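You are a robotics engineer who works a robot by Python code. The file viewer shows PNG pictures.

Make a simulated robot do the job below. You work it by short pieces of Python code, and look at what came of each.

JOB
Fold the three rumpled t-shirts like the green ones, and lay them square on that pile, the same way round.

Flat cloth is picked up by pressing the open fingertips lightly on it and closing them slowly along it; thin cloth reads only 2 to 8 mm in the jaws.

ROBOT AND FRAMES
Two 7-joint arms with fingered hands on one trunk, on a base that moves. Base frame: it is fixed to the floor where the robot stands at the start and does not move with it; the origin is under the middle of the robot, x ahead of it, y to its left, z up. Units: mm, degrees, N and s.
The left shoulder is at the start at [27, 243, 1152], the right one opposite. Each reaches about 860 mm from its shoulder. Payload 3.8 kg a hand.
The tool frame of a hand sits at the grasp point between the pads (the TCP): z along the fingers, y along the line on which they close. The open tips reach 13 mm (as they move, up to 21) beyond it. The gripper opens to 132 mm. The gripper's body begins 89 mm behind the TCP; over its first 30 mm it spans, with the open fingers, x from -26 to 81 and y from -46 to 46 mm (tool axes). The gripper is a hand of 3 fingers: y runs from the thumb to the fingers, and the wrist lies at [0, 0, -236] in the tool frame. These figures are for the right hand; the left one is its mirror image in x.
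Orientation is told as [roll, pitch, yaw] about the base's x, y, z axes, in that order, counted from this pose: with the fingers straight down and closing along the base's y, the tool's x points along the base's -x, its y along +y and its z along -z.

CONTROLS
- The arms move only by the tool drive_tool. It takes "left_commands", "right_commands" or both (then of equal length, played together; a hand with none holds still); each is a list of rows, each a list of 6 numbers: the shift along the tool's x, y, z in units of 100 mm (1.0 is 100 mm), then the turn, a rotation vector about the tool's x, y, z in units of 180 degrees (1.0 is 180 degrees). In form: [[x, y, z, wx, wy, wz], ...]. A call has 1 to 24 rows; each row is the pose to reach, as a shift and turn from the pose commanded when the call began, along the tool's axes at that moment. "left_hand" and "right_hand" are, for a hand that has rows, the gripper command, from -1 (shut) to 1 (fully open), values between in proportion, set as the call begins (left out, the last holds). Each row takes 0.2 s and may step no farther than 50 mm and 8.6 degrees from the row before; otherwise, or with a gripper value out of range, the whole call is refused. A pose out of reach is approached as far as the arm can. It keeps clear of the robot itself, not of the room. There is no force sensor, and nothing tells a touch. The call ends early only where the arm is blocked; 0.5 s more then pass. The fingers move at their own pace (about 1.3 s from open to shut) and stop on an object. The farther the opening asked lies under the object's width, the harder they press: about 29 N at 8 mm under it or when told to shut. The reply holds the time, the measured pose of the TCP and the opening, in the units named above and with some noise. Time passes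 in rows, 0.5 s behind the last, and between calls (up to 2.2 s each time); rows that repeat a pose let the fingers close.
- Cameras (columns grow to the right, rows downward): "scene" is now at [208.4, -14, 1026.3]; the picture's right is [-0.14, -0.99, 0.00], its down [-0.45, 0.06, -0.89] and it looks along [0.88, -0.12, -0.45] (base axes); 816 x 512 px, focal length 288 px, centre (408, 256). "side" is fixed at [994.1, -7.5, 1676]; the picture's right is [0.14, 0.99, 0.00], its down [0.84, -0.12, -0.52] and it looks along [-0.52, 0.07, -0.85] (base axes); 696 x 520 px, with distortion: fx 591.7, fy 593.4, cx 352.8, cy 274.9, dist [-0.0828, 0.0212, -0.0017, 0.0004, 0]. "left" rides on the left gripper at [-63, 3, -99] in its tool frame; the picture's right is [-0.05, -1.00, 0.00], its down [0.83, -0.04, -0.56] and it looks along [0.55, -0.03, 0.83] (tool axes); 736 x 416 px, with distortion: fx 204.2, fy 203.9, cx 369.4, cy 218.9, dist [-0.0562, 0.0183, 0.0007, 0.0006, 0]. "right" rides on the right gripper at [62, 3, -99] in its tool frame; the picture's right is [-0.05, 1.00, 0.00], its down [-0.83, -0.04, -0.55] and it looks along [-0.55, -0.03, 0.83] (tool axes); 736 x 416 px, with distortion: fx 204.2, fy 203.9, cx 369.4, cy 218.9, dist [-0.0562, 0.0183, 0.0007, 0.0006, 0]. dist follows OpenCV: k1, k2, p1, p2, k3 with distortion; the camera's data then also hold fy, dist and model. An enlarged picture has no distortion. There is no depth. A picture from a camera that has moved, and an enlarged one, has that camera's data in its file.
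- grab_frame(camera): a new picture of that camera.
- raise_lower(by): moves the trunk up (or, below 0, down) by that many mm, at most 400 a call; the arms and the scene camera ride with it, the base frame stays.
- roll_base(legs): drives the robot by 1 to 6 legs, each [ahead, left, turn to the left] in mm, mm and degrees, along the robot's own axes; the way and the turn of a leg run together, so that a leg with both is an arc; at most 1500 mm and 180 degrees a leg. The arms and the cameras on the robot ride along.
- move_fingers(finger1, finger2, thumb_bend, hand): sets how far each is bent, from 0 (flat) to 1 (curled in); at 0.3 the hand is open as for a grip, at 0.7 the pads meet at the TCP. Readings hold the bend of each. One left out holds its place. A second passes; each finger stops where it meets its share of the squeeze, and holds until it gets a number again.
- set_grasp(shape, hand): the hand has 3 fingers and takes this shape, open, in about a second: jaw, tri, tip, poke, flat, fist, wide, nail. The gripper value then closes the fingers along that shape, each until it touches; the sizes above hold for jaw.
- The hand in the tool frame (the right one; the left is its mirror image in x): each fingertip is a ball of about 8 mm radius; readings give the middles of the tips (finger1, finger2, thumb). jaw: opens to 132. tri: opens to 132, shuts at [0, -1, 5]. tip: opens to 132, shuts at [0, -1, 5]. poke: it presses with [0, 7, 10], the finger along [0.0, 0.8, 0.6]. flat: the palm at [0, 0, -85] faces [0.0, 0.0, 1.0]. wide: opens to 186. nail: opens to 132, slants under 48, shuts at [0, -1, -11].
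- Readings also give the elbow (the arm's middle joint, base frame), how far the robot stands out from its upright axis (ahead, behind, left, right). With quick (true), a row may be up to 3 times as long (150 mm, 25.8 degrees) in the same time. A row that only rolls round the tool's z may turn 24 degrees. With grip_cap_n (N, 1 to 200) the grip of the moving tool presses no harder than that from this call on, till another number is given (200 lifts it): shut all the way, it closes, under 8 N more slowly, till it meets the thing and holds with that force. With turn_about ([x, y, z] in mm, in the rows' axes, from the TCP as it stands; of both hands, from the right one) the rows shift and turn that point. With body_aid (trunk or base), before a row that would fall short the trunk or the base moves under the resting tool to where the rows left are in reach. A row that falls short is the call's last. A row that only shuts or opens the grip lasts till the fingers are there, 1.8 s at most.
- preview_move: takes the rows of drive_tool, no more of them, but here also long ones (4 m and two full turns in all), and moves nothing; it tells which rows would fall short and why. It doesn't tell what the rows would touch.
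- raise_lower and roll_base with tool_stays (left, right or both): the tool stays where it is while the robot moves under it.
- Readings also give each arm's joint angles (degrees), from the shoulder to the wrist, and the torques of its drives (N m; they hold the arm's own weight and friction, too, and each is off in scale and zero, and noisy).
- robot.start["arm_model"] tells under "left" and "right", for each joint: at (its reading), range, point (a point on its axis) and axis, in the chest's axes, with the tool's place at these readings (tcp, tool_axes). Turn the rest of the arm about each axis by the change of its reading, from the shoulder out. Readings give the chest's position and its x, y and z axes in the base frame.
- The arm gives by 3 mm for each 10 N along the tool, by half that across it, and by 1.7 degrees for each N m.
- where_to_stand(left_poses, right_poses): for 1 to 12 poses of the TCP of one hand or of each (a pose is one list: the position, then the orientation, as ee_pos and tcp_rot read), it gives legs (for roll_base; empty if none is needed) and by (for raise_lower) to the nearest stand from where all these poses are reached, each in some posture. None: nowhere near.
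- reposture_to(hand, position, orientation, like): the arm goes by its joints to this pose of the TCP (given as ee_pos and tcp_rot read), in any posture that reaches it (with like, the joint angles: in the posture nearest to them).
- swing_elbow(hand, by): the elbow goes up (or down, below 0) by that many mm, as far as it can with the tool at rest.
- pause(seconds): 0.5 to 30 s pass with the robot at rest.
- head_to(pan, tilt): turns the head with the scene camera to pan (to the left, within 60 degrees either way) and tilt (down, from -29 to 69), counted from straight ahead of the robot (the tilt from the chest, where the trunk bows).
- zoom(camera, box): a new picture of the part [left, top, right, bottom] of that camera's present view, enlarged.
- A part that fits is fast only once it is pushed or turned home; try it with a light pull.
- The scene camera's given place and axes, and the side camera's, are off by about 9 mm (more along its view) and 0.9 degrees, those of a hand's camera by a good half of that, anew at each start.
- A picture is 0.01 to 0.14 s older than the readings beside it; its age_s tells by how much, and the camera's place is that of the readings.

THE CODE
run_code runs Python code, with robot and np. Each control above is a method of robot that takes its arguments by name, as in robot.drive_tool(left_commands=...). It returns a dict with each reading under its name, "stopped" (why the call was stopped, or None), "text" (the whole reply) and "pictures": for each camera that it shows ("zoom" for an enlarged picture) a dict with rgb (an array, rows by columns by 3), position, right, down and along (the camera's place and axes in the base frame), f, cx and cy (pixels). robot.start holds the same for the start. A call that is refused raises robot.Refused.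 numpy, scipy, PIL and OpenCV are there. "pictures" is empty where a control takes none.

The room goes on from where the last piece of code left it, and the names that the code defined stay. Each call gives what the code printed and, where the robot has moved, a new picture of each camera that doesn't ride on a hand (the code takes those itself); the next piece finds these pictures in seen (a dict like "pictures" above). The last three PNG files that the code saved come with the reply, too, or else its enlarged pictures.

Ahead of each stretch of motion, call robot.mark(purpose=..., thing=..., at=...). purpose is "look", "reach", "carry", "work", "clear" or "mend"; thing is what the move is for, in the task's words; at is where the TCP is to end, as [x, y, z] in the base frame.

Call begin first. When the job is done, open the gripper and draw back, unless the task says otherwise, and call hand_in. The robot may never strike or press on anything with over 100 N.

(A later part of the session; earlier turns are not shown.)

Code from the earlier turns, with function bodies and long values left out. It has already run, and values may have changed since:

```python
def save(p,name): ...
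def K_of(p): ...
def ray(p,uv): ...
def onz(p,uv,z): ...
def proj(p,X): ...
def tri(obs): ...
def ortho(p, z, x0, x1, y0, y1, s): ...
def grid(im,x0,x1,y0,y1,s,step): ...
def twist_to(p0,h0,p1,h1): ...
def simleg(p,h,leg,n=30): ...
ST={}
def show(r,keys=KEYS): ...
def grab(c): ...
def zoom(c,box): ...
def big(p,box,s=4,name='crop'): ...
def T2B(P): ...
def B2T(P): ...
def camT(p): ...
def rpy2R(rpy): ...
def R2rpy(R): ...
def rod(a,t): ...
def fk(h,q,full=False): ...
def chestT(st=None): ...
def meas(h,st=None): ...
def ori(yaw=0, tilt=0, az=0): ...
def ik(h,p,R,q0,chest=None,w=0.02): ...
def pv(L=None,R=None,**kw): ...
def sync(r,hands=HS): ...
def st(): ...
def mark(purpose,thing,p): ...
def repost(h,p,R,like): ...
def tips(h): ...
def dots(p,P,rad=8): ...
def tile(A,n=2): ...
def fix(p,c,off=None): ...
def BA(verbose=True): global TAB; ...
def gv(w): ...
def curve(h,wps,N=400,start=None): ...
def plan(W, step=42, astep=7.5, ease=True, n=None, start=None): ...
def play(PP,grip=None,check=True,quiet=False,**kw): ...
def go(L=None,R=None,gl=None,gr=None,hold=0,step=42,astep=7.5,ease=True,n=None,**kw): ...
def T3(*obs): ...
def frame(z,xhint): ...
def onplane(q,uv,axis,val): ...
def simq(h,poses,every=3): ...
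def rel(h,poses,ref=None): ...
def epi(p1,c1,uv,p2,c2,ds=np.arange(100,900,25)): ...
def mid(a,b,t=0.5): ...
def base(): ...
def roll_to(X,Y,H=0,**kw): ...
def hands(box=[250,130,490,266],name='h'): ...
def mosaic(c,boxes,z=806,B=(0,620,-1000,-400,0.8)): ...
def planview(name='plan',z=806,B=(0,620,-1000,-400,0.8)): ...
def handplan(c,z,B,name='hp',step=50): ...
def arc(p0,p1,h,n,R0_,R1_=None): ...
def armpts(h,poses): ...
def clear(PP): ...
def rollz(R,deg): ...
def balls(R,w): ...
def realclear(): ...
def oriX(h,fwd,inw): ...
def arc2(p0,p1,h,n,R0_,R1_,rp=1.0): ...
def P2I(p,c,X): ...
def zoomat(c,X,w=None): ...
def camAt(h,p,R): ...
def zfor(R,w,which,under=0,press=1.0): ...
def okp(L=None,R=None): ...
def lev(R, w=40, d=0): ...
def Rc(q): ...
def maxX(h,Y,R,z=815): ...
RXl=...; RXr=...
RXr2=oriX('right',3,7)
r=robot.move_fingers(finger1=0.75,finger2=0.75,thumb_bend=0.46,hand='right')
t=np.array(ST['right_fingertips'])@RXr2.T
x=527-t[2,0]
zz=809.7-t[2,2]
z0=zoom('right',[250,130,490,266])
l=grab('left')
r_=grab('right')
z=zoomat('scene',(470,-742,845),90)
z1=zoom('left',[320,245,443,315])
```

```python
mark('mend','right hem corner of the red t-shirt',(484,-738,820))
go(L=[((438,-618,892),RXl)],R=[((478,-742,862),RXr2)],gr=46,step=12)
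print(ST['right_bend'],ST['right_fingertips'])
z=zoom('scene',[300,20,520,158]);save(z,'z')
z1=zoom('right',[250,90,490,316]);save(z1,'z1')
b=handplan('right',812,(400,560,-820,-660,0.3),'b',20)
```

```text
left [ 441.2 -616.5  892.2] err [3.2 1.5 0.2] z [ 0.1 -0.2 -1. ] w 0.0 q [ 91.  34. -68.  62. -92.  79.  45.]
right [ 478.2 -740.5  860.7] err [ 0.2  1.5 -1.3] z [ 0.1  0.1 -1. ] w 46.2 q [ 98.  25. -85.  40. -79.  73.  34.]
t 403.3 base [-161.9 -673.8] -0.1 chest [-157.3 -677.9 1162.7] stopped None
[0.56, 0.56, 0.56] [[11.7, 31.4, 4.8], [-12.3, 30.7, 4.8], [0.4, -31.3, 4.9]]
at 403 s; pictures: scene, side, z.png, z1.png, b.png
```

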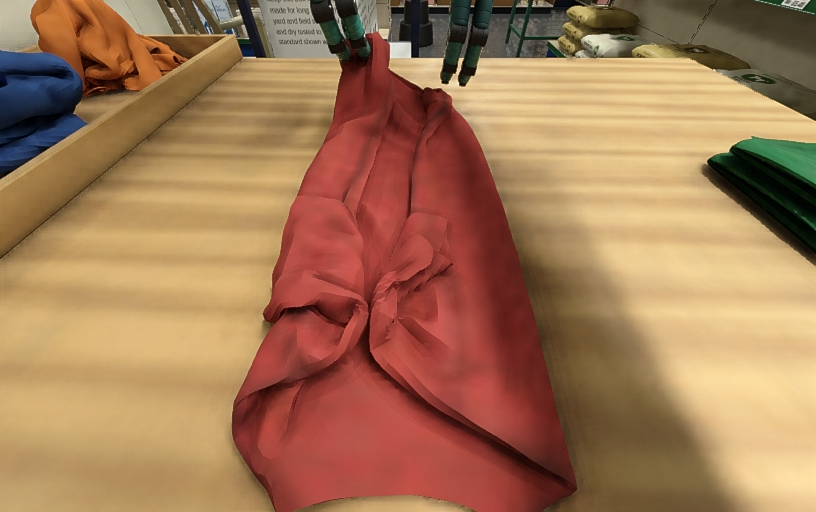

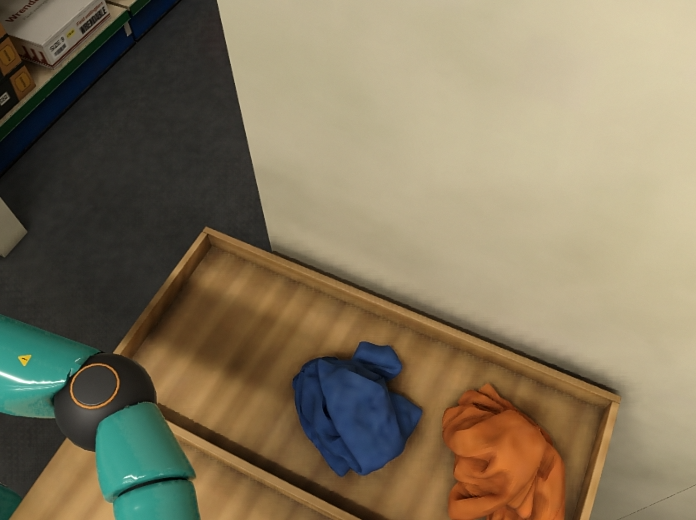

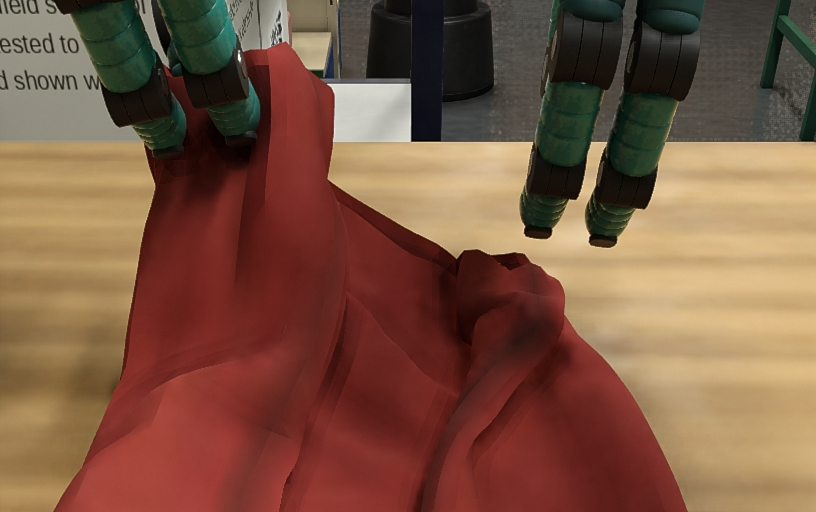

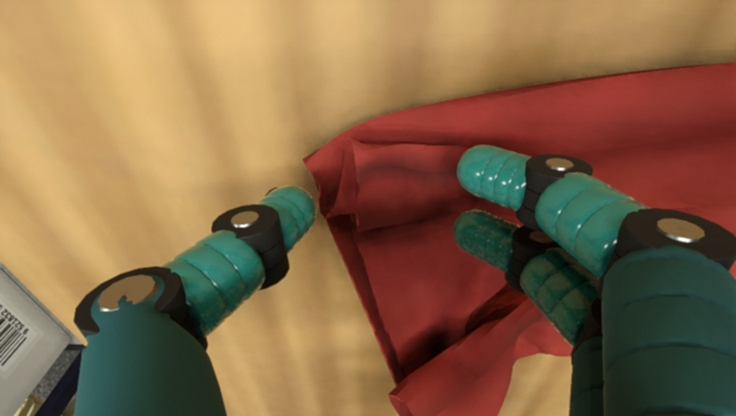

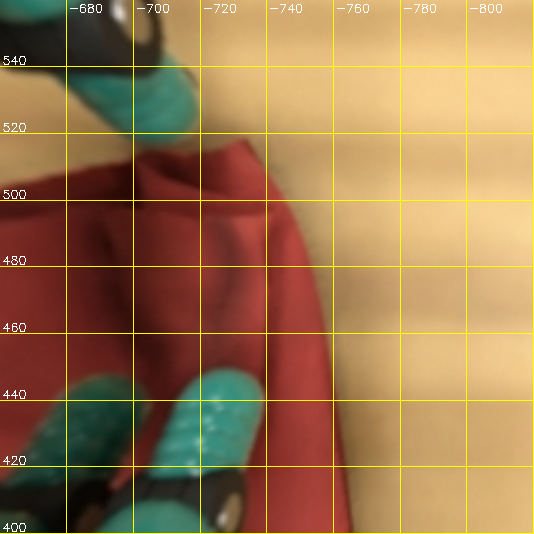

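```python
RXr3=oriX('right',4,6)
print(okp(R=[((490,-720,816),RXr3)]))
go(R=[((488,-724,842),RXr3),((490,-720,817),RXr3)],step=14)
z0=zoom('right',[250,90,490,316]);save(z0,'z0')
z1=zoom('left',[300,215,460,335]);save(z1,'z1')
```

```text
True
left [ 440.8 -618.   890.9] err [ 2.8  0.  -1.1] z [ 0.1 -0.2 -1. ] w 0.0 q [ 91.  34. -68.  62. -92.  79.  45.]
right [ 488.  -720.8  820.8] err [-2.  -0.8  3.8] z [ 0.1  0.1 -1. ] w 46.4 q [ 96.  10. -85.  16. -78.  72.  23.]
t 404.9 base [-162.  -673.8] -0.1 chest [-159.5 -677.4 1163.3] stopped None
at 405 s; pictures: scene, side, z0.png, z1.png
```

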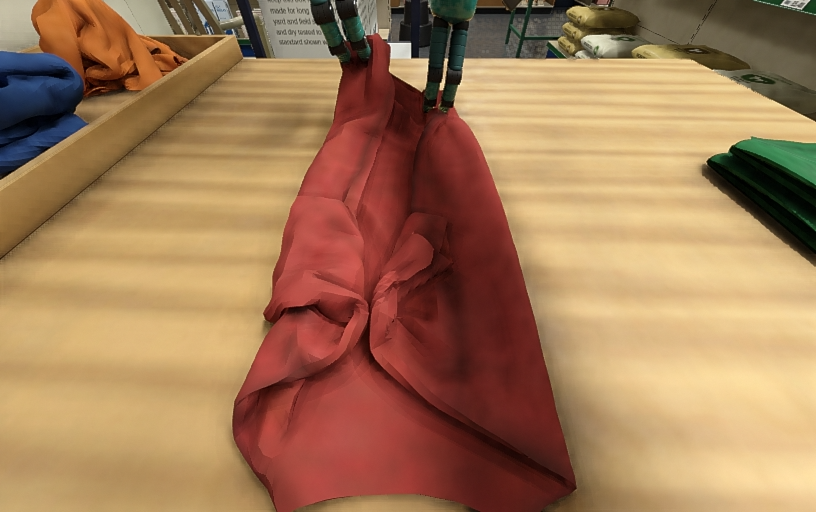

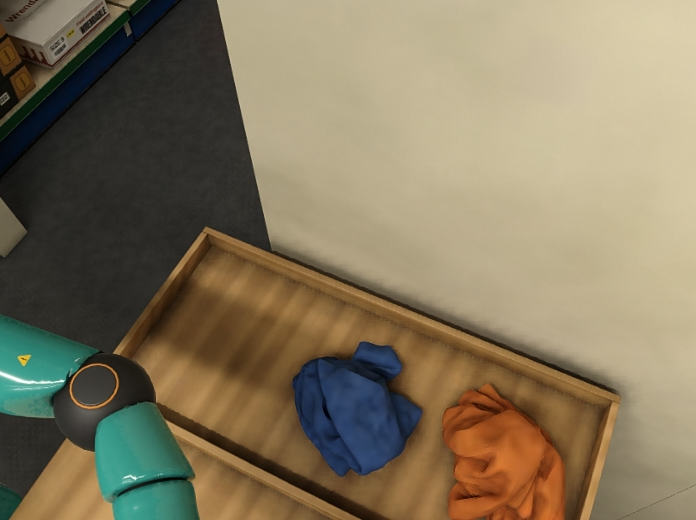

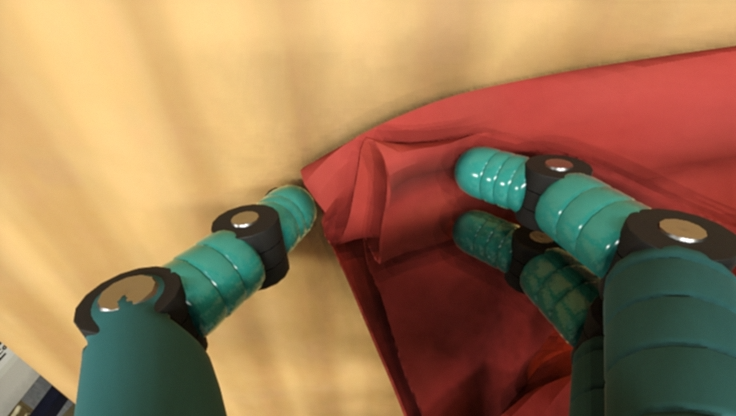

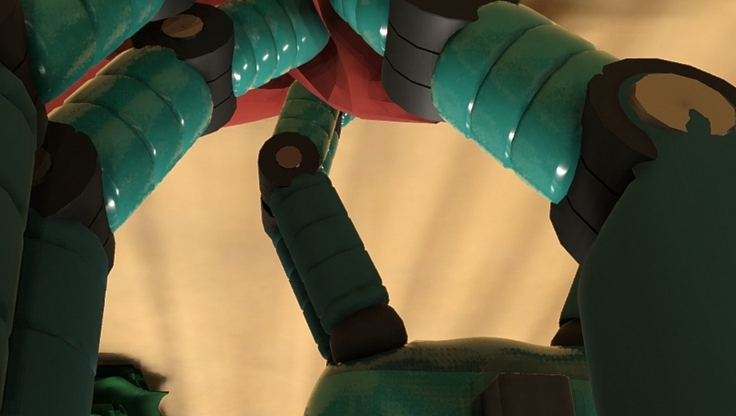

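```python
go(R=[((476,-719,816),RXr3)],gr=0,n=3,hold=4,grip_cap_n=7,quiet=True)
z0=zoom('right',[250,130,490,266]);save(z0,'z0')
mark('work','red t-shirt',(40,-614,840))
go(L=[((438,-616,890),RXl),((438,-612,886),RXl)],R=[((464,-726,850),RXr3),((436,-738,884),RXr)],gl=0,gr=0,step=14,grip_cap_n=12)
print(ST['right_bend'],ST['right_fingertips'])
hands()
z=zoom('scene',[300,0,540,150]);save(z,'z')
```

```text
left [ 440.3 -612.1  885.9] err [ 2.3 -0.1 -0.1] z [ 0.1 -0.2 -1. ] w 0.0 q [ 91.  35. -68.  63. -92.  79.  45.]
right [ 437.5 -738.2  884. ] err [ 1.5 -0.2  0. ] z [ 0.1  0.2 -1. ] w 0.0 q [ 99.  37. -87.  65. -79.  68.  46.]
t 409.8 base [-161.9 -673.8] -0.1 chest [-157.2 -678.5 1163.4] stopped None
[0.7, 0.7, 0.7] [[11.4, 7.8, 4.1], [-12.9, 8.4, 6.7], [0.3, -5.2, 5.0]]
at 410 s; pictures: scene, side, z0.png, h.png, z.png
```

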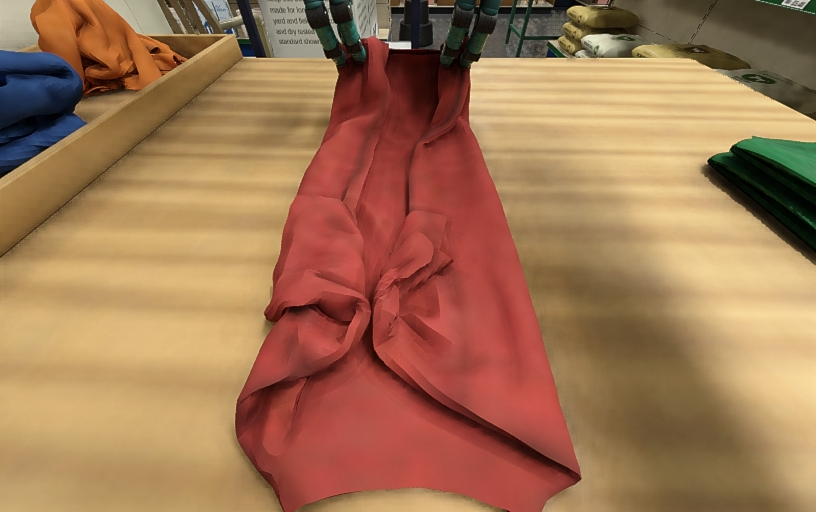

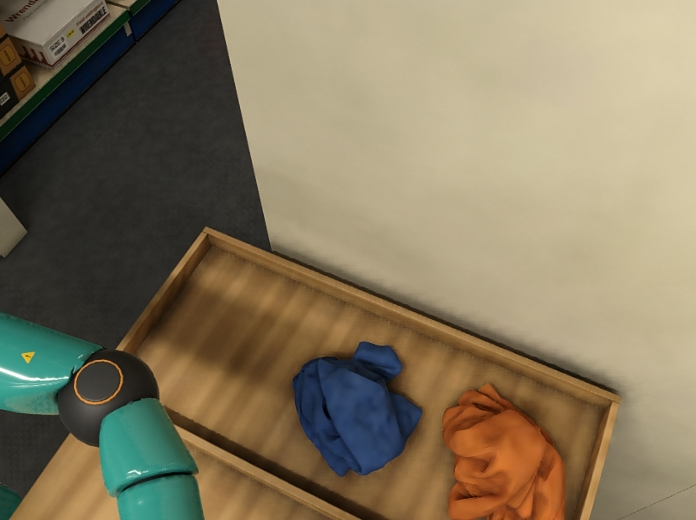

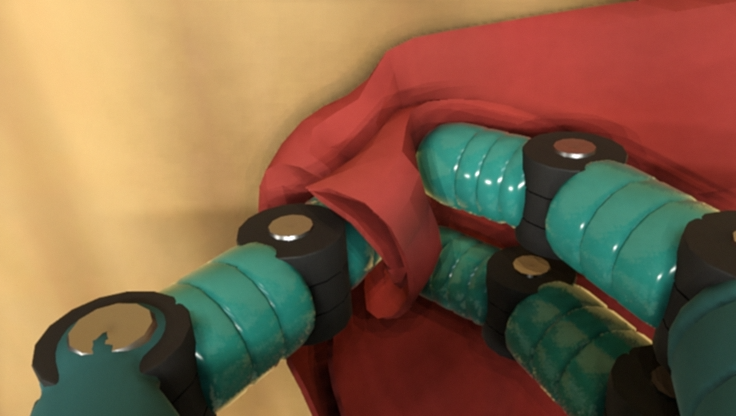

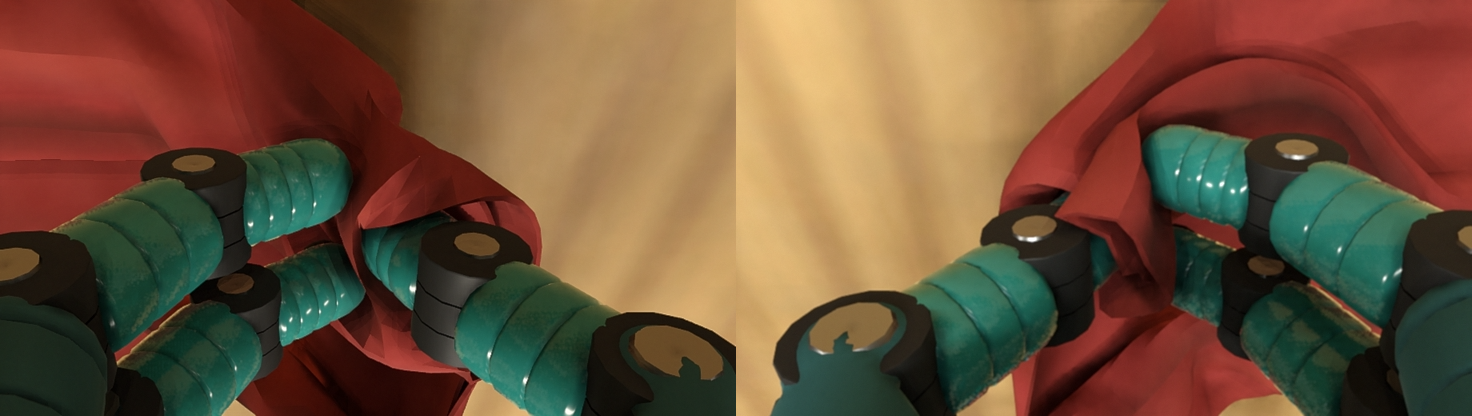

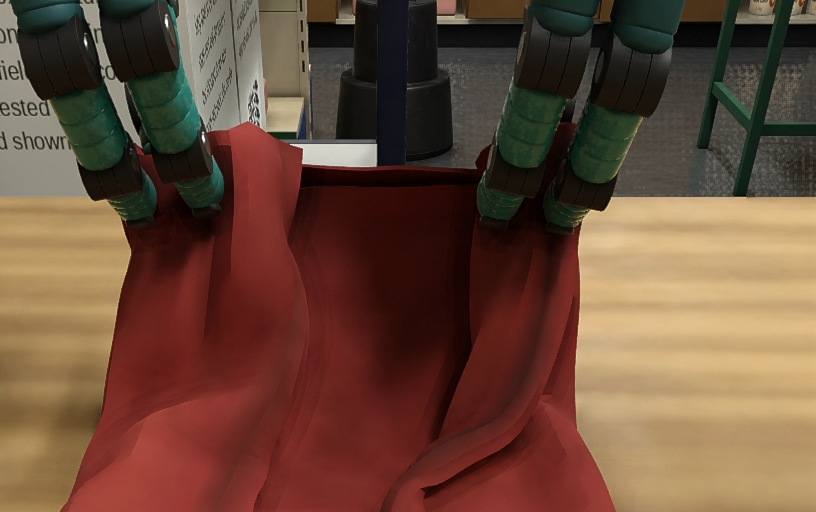

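```python
RXl=oriX('left',2,10);RXr=oriX('right',2,10)
go(L=[((385,-611,938),RXl),((335,-610,982),RXl)],R=[((383,-739,938),RXr),((335,-740,982),RXr)],step=24,quiet=True)
b=base();roll_to(b[0]-130,-676,0)
z=zoom('scene',[250,0,580,330]);save(z,'z')
planview(B=(-20,560,-1000,-400,0.8))
```

```text
[]
left [ 206.2 -609.3  981.5] err [0. 0. 0.] z [ 0.  -0.2 -1. ] w 0.0 q [ 94.  49. -64.  96. -87.  87.  66.]
right [ 205.5 -739.6  979.5] err [0. 0. 0.] z [ 0.   0.2 -1. ] w 0.0 q [107.  52. -84.  96. -76.  73.  65.]
t 413.7 base [-291.1 -681.5] 0.3 chest [-287.5 -680.1 1161.8] stopped None
at 414 s; pictures: scene, side, z.png, plan.png
```

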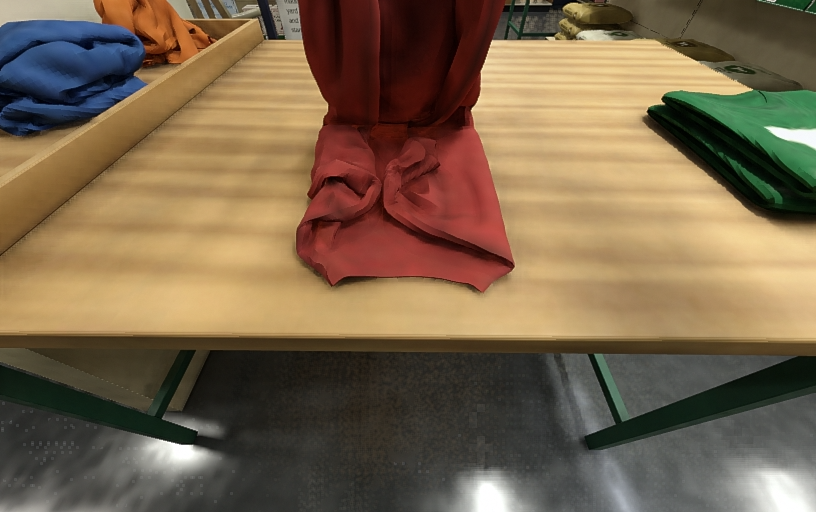

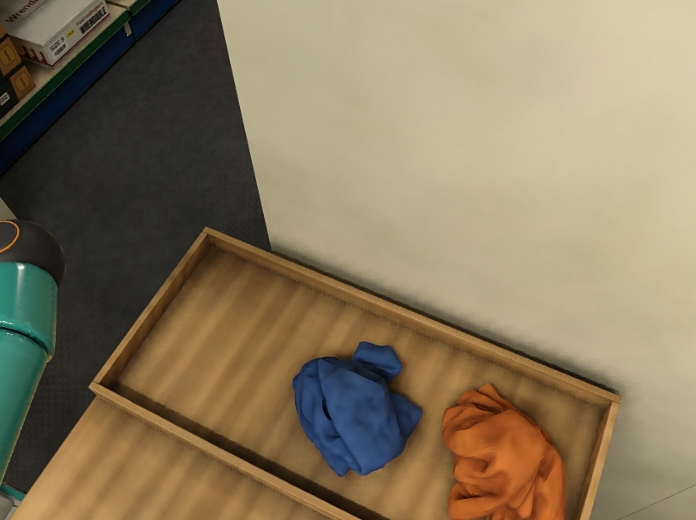

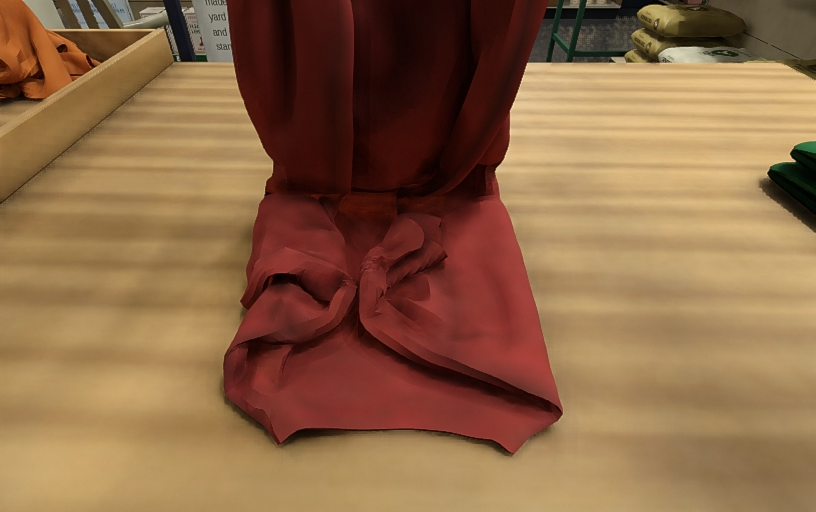

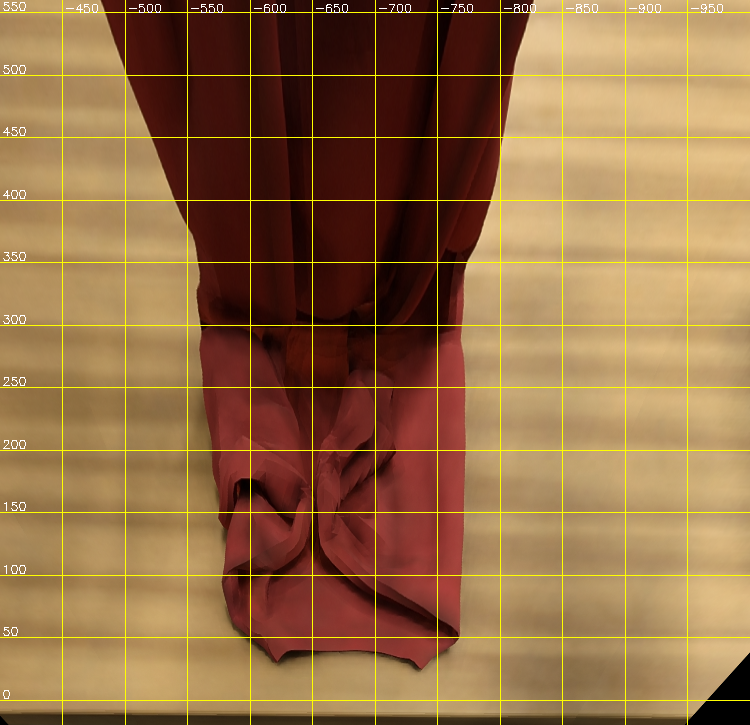

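```python
RXl=oriX('left',0,10);RXr=oriX('right',0,10)
mark('work','red t-shirt',(66,-610,840))
go(L=[((150,-610,938),RXl),((100,-610,890),RXl),((68,-611,842),RXl)],R=[((150,-740,938),RXr),((100,-740,890),RXr),((66,-741,842),RXr)],step=24)
l=grab('left');r_=grab('right')
save({'rgb':np.vstack([l['rgb'],r_['rgb']])},'lr')
a=handplan('left',825,(0,320,-700,-520,0.5),None,25)
b=handplan('right',825,(0,320,-830,-650,0.5),None,25)
save({'rgb':np.hstack([a,b])},'a')
```

```text
left [  66.7 -611.6  843.2] err [-1.3 -0.6  1.2] z [ 0.  -0.2 -1. ] w 0.0 q [  78.   51.  -72.  123. -105.   77.   87.]
right [  66.6 -742.5  842.1] err [ 0.6 -1.5  0.1] z [-0.   0.2 -1. ] w 0.0 q [  96.   53.  -93.  122. -100.   60.   92.]
t 416.1 base [-291.3 -681.6] 0.3 chest [-287.9 -680.2 1161.4] stopped None
at 416 s; pictures: scene, side, lr.png, a.png
```

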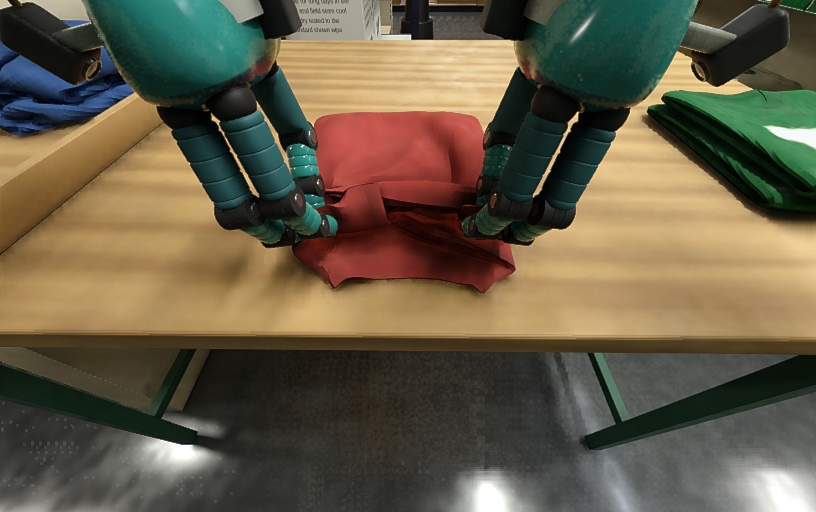

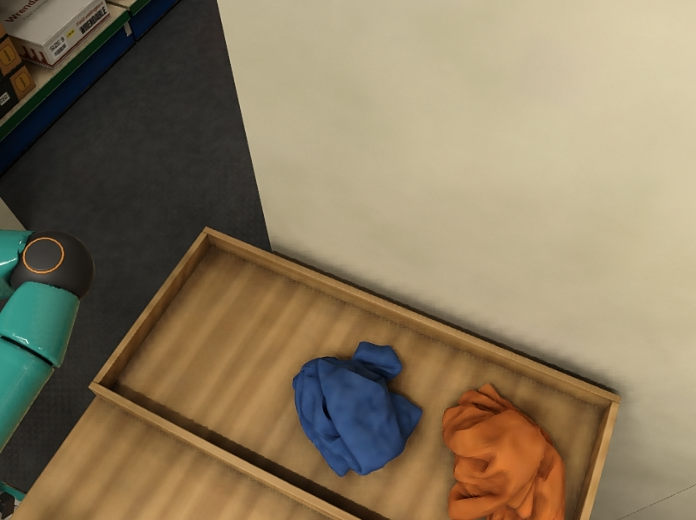

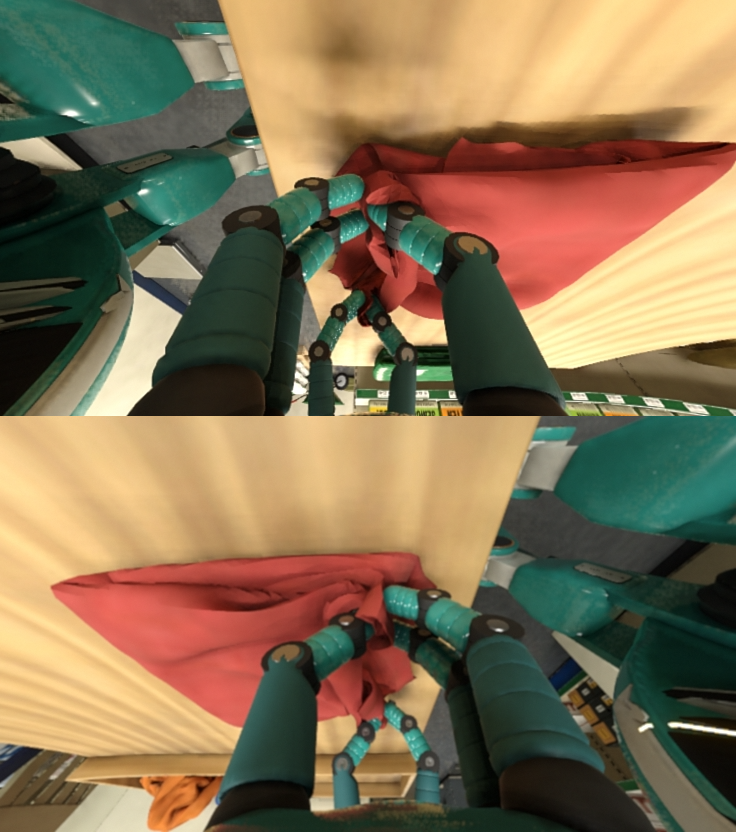

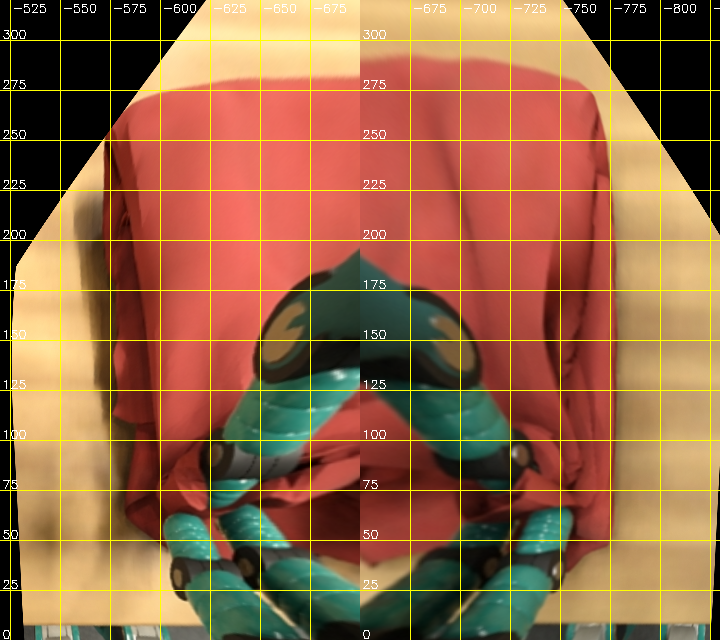

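```python
Ls=[((32,-611,848),RXl),((22,-606,866),RXl),((26,-596,900),RXl)];Rs=[((31,-741,848),RXr),((22,-746,866),RXr),((26,-756,900),RXr)]
print(okp(Ls,Rs))
go(L=[((60,-611,838),RXl)],R=[((59,-741,838),RXr)],n=1,quiet=True)
mark('clear','red t-shirt',(26,-596,900))
go(L=[((50,-611,839),RXl)],R=[((49,-741,839),RXr)],gl=30,gr=30,n=2,hold=1,quiet=True)
go(L=Ls,R=Rs,step=18)
l=grab('left');r_=grab('right')
save({'rgb':np.vstack([l['rgb'],r_['rgb']])},'lr')
z=zoom('scene',[250,90,570,310]);save(z,'z')
```

```text
True
left [  25.5 -597.8  902.5] err [-0.5 -1.8  2.5] z [-0.  -0.2 -1. ] w 32.2 q [ 82.  57. -67. 134. -98.  81.  94.]
right [  26.2 -757.8  900.6] err [ 0.2 -1.8  0.6] z [-0.   0.2 -1. ] w 30.3 q [102.  59. -90. 134. -95.  64.  97.]
t 420.6 base [-291.3 -681.6] 0.3 chest [-288.6 -679.8 1161.1] stopped None
at 421 s; pictures: scene, side, lr.png, z.png
```

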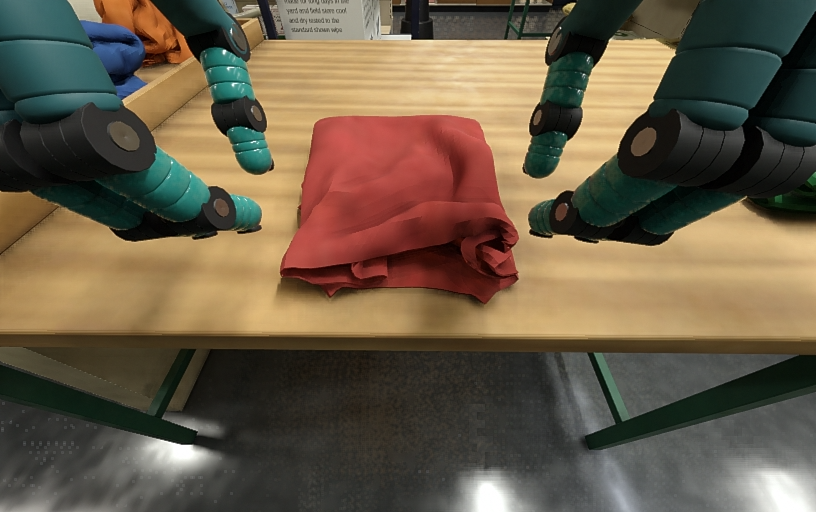

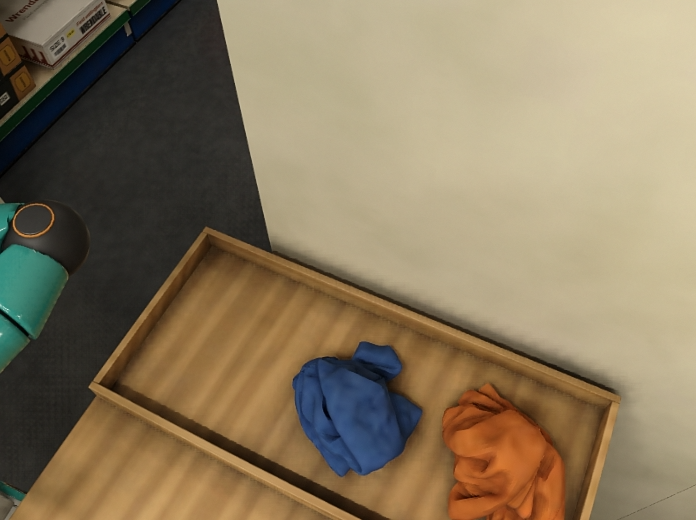

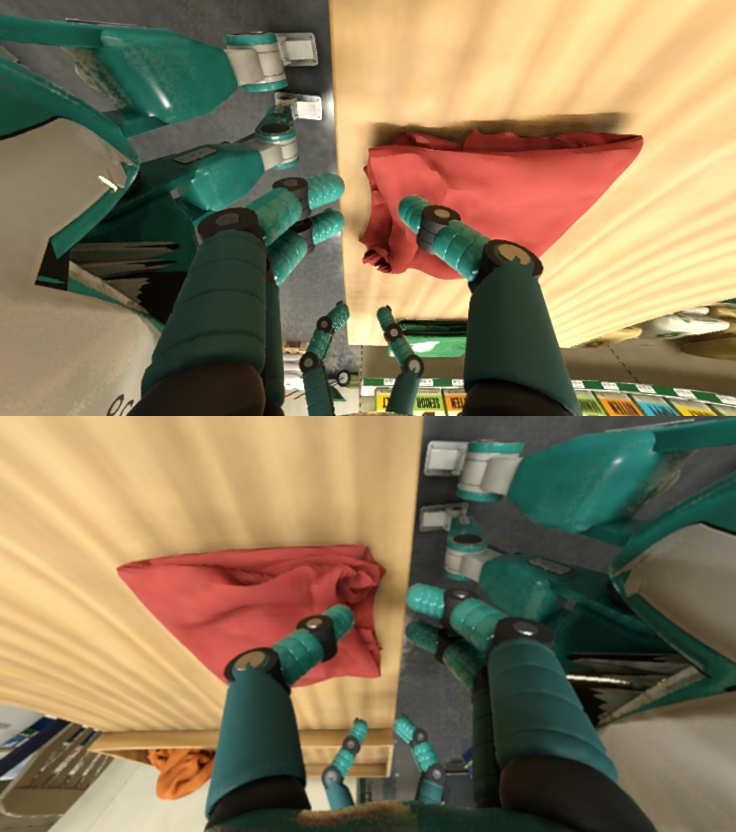

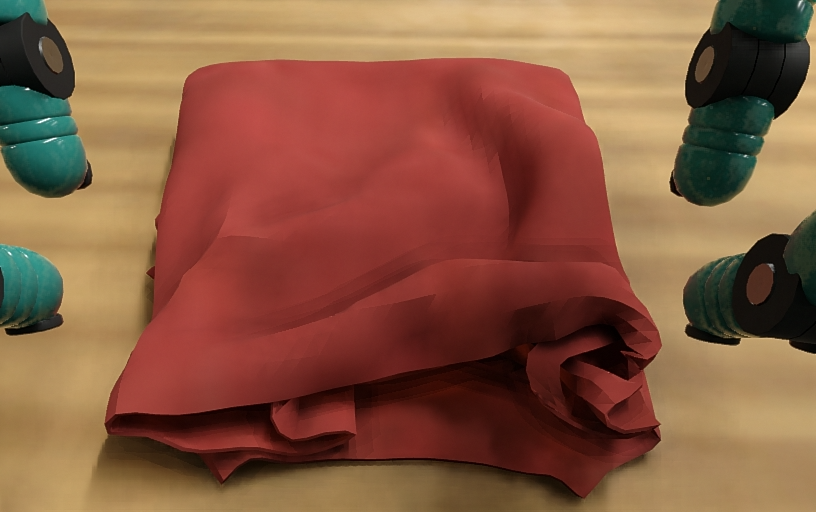

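```python
z1=zoom('left',[250,290,480,416]);save(z1,'z1')
z2=zoom('scene',[600,0,816,135]);save(z2,'z2')
print(z1['rgb'].shape)
```

```text
(416, 736, 3)
at 421 s; pictures: z1.png, z2.png
```

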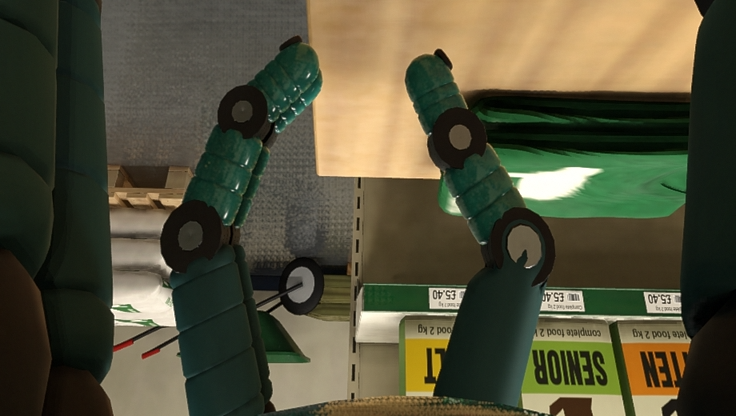

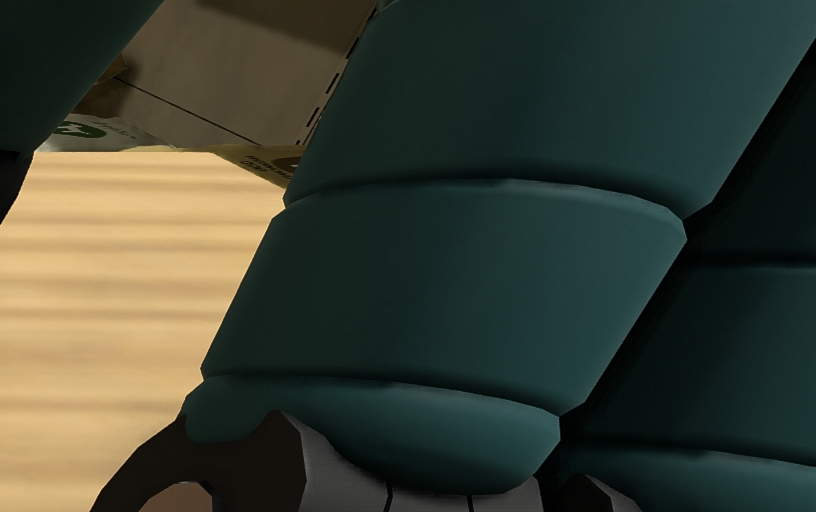

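```python
shelf1=z1
RCl=oriX('left',-8,10);RCr=oriX('right',-8,10)
mark('reach','folded red t-shirt',(245,-612,818))
go(L=[((130,-604,905),mid(RXl,RCl,.5)),((238,-612,880),RCl)],R=[((130,-748,905),mid(RXr,RCr,.5)),((238,-740,880),RCr)],gl=54,gr=54)
a=handplan('left',815,(120,320,-700,-530,0.4),None,20)
b=handplan('right',815,(120,320,-820,-650,0.4),None,20)
save({'rgb':np.hstack([a,b])},'a')
l=grab('left');r_=grab('right')
save({'rgb':np.vstack([l['rgb'],r_['rgb']])},'lr')
shelf2=zoom('left',[200,290,430,416]);save(shelf2,'z1')
```

```text
left [ 236.2 -611.9  879.7] err [-1.8  0.1 -0.3] z [-0.1 -0.2 -1. ] w 54.8 q [ 88.  38. -68.  73. -86.  85.  52.]
right [ 237.2 -742.8  880.3] err [-0.8 -2.8  0.3] z [-0.1  0.2 -1. ] w 53.3 q [ 98.  40. -86.  73. -72.  75.  50.]
t 423.1 base [-291.3 -681.6] 0.3 chest [-287.7 -681.4 1162.9] stopped None
at 423 s; pictures: scene, side, a.png, lr.png, z1.png
```

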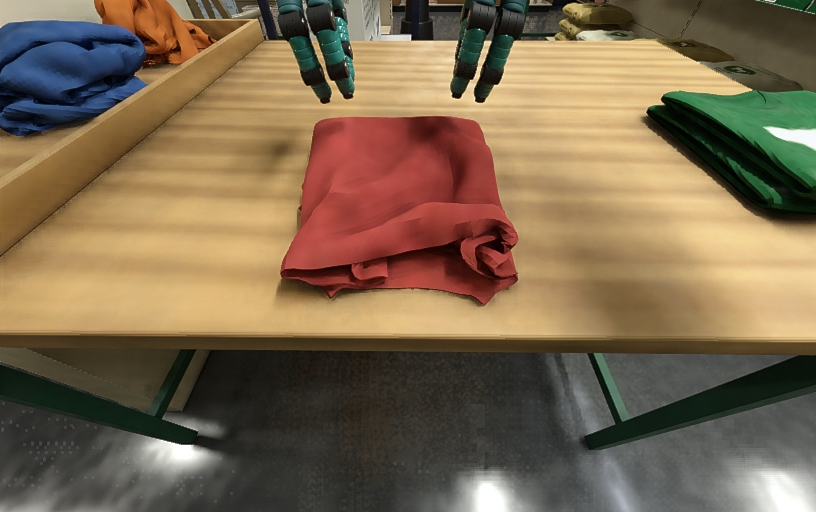

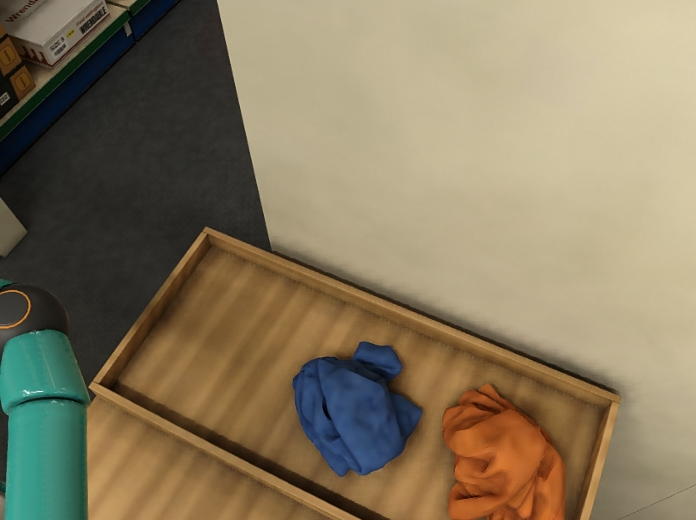

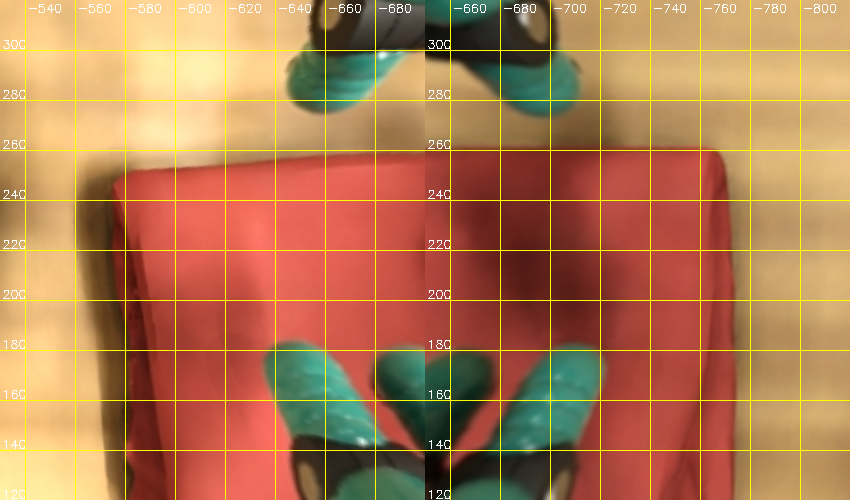

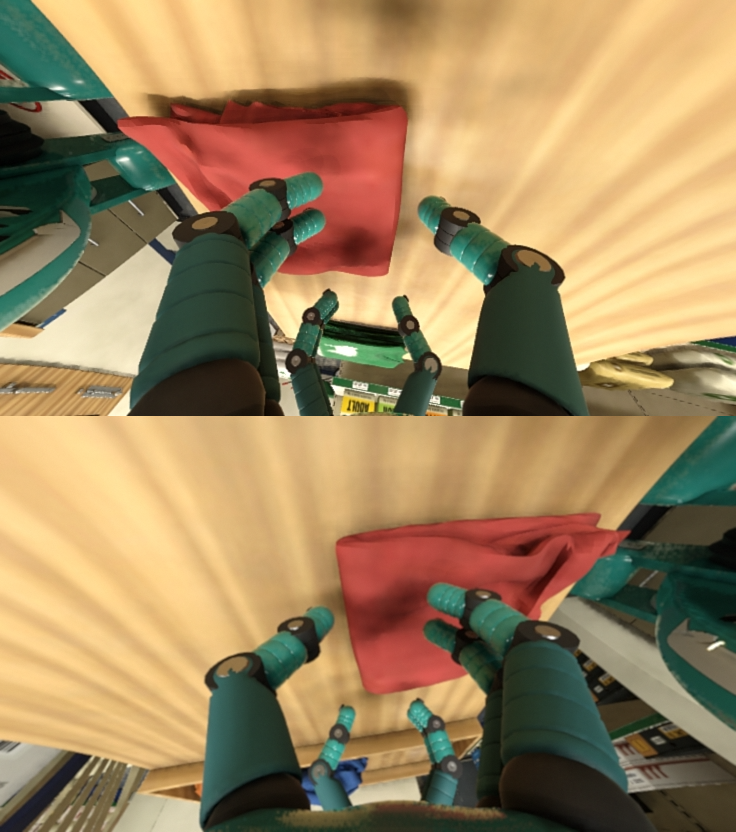

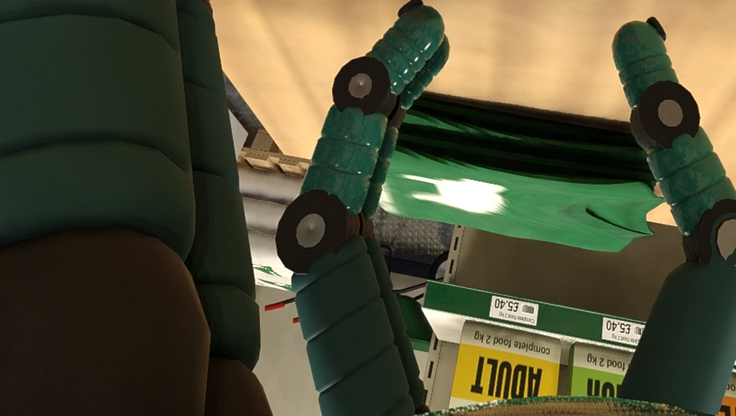

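```python
print('shelf',T3((shelf1,'left',(363,285)),(shelf2,'left',(427,282))))
RCl=oriX('left',-12,8);RCr=oriX('right',-12,8)
print(balls(RCl,54).round(1))
zt=zfor(RCl,54,'t')+1.0;print(zt)
go(L=[((233,-612,850),RCl),((231,-612,zt),RCl)],R=[((238,-738,850),RCr),((237,-738,zt),RCr)],step=22)
go(L=[((219,-612,815),RCl)],R=[((225,-738,815),RCr)],gl=0,gr=0,n=4,hold=4,grip_cap_n=7)
hands(name='h0')
z=zoom('scene',[280,60,520,210]);save(z,'z')
```

```text
shelf (array([   64.8, -2078.2,   768. ]), [0.7, 0.7])
[[-34.9 -12.6   4.1]
 [-35.6  11.2   0.8]
 [ 34.4  -0.6 -11.4]]
819.8593342115308
left [ 230.  -613.6  821.7] err [-1.  -1.6  1.8] z [-0.2 -0.1 -1. ] w 54.9 q [ 85.  33. -71.  65. -86.  84.  48.]
right [ 236.7 -736.7  823.5] err [-0.3  1.3  3.6] z [-0.2  0.1 -1. ] w 53.6 q [ 93.  33. -87.  62. -72.  76.  45.]
t 424.4 base [-291.3 -681.6] 0.3 chest [-289.2 -680.7 1163.3] stopped None
left [ 218.2 -614.6  820. ] err [-0.8 -2.6  5. ] z [-0.2 -0.1 -1. ] w 17.7 q [ 84.  34. -71.  68. -87.  84.  50.]
right [ 222.3 -738.   819. ] err [-2.7  0.   4. ] z [-0.2  0.1 -1. ] w 12.0 q [ 93.  34. -88.  66. -73.  74.  48.]
t 426.5 base [-291.3 -681.6] 0.3 chest [-289.7 -680.6 1163.1] stopped None
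at 428 s; pictures: scene, side, h0.png, z.png
```

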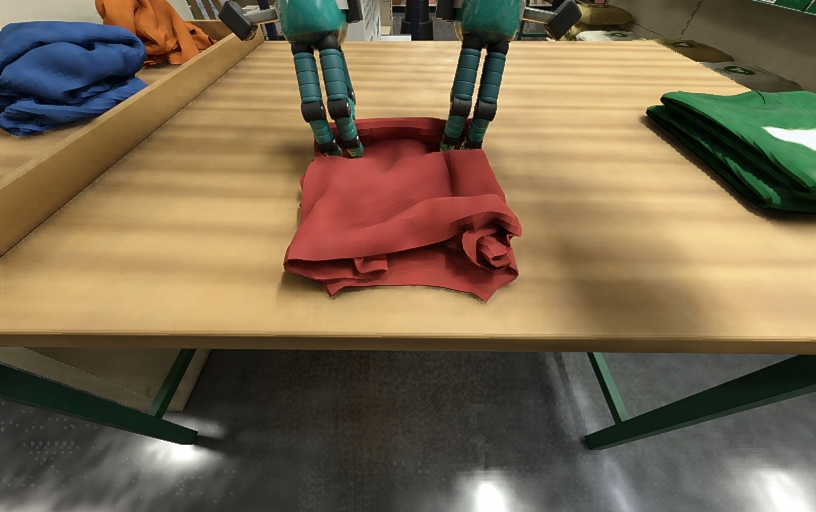

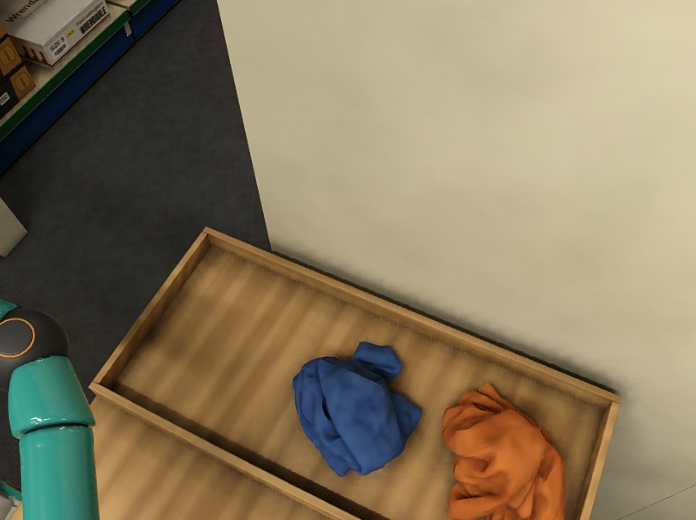

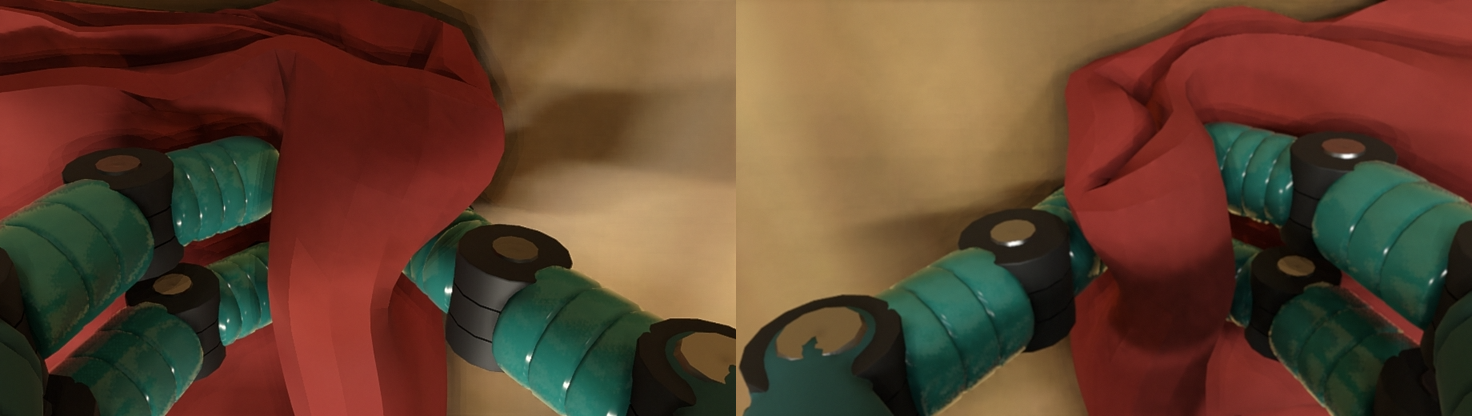

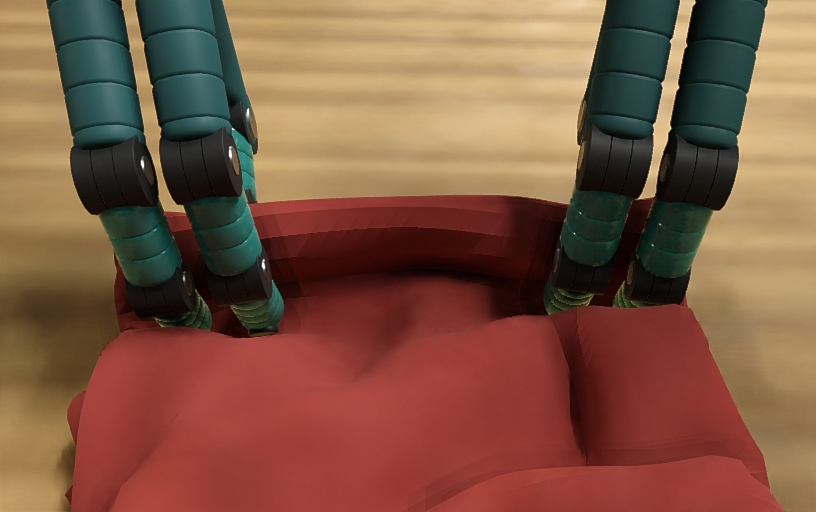

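```python
mark('carry','folded red t-shirt',(120,-1053,865))
RHl=oriX('left',8,9);RHr=oriX('right',8,9)
go(L=[((215,-612,860),mid(RCl,RHl,.2)),((205,-611,980),mid(RCl,RHl,.6)),((225,-610,1105),RHl)],R=[((219,-738,860),mid(RCr,RHr,.2)),((206,-739,980),mid(RCr,RHr,.6)),((225,-740,1105),RHr)],gl=0,gr=0,step=28,grip_cap_n=14)
l=grab('left');r_=grab('right')
save({'rgb':np.vstack([l['rgb'],r_['rgb']])},'lr')
```

```text
left [ 223.1 -611.7 1106.6] err [-1.9 -1.7  1.6] z [ 0.1 -0.1 -1. ] w 12.5 q [106.  49. -59.  89. -83.  96.  64.]
right [ 223.  -740.5 1106. ] err [-2.  -0.5  1. ] z [ 0.1  0.1 -1. ] w 7.1 q [119.  53. -80.  90. -71.  83.  62.]
t 432.1 base [-291.3 -681.6] 0.3 chest [-287.3 -681.3 1162.4] stopped None
at 433 s; pictures: scene, side, lr.png
```

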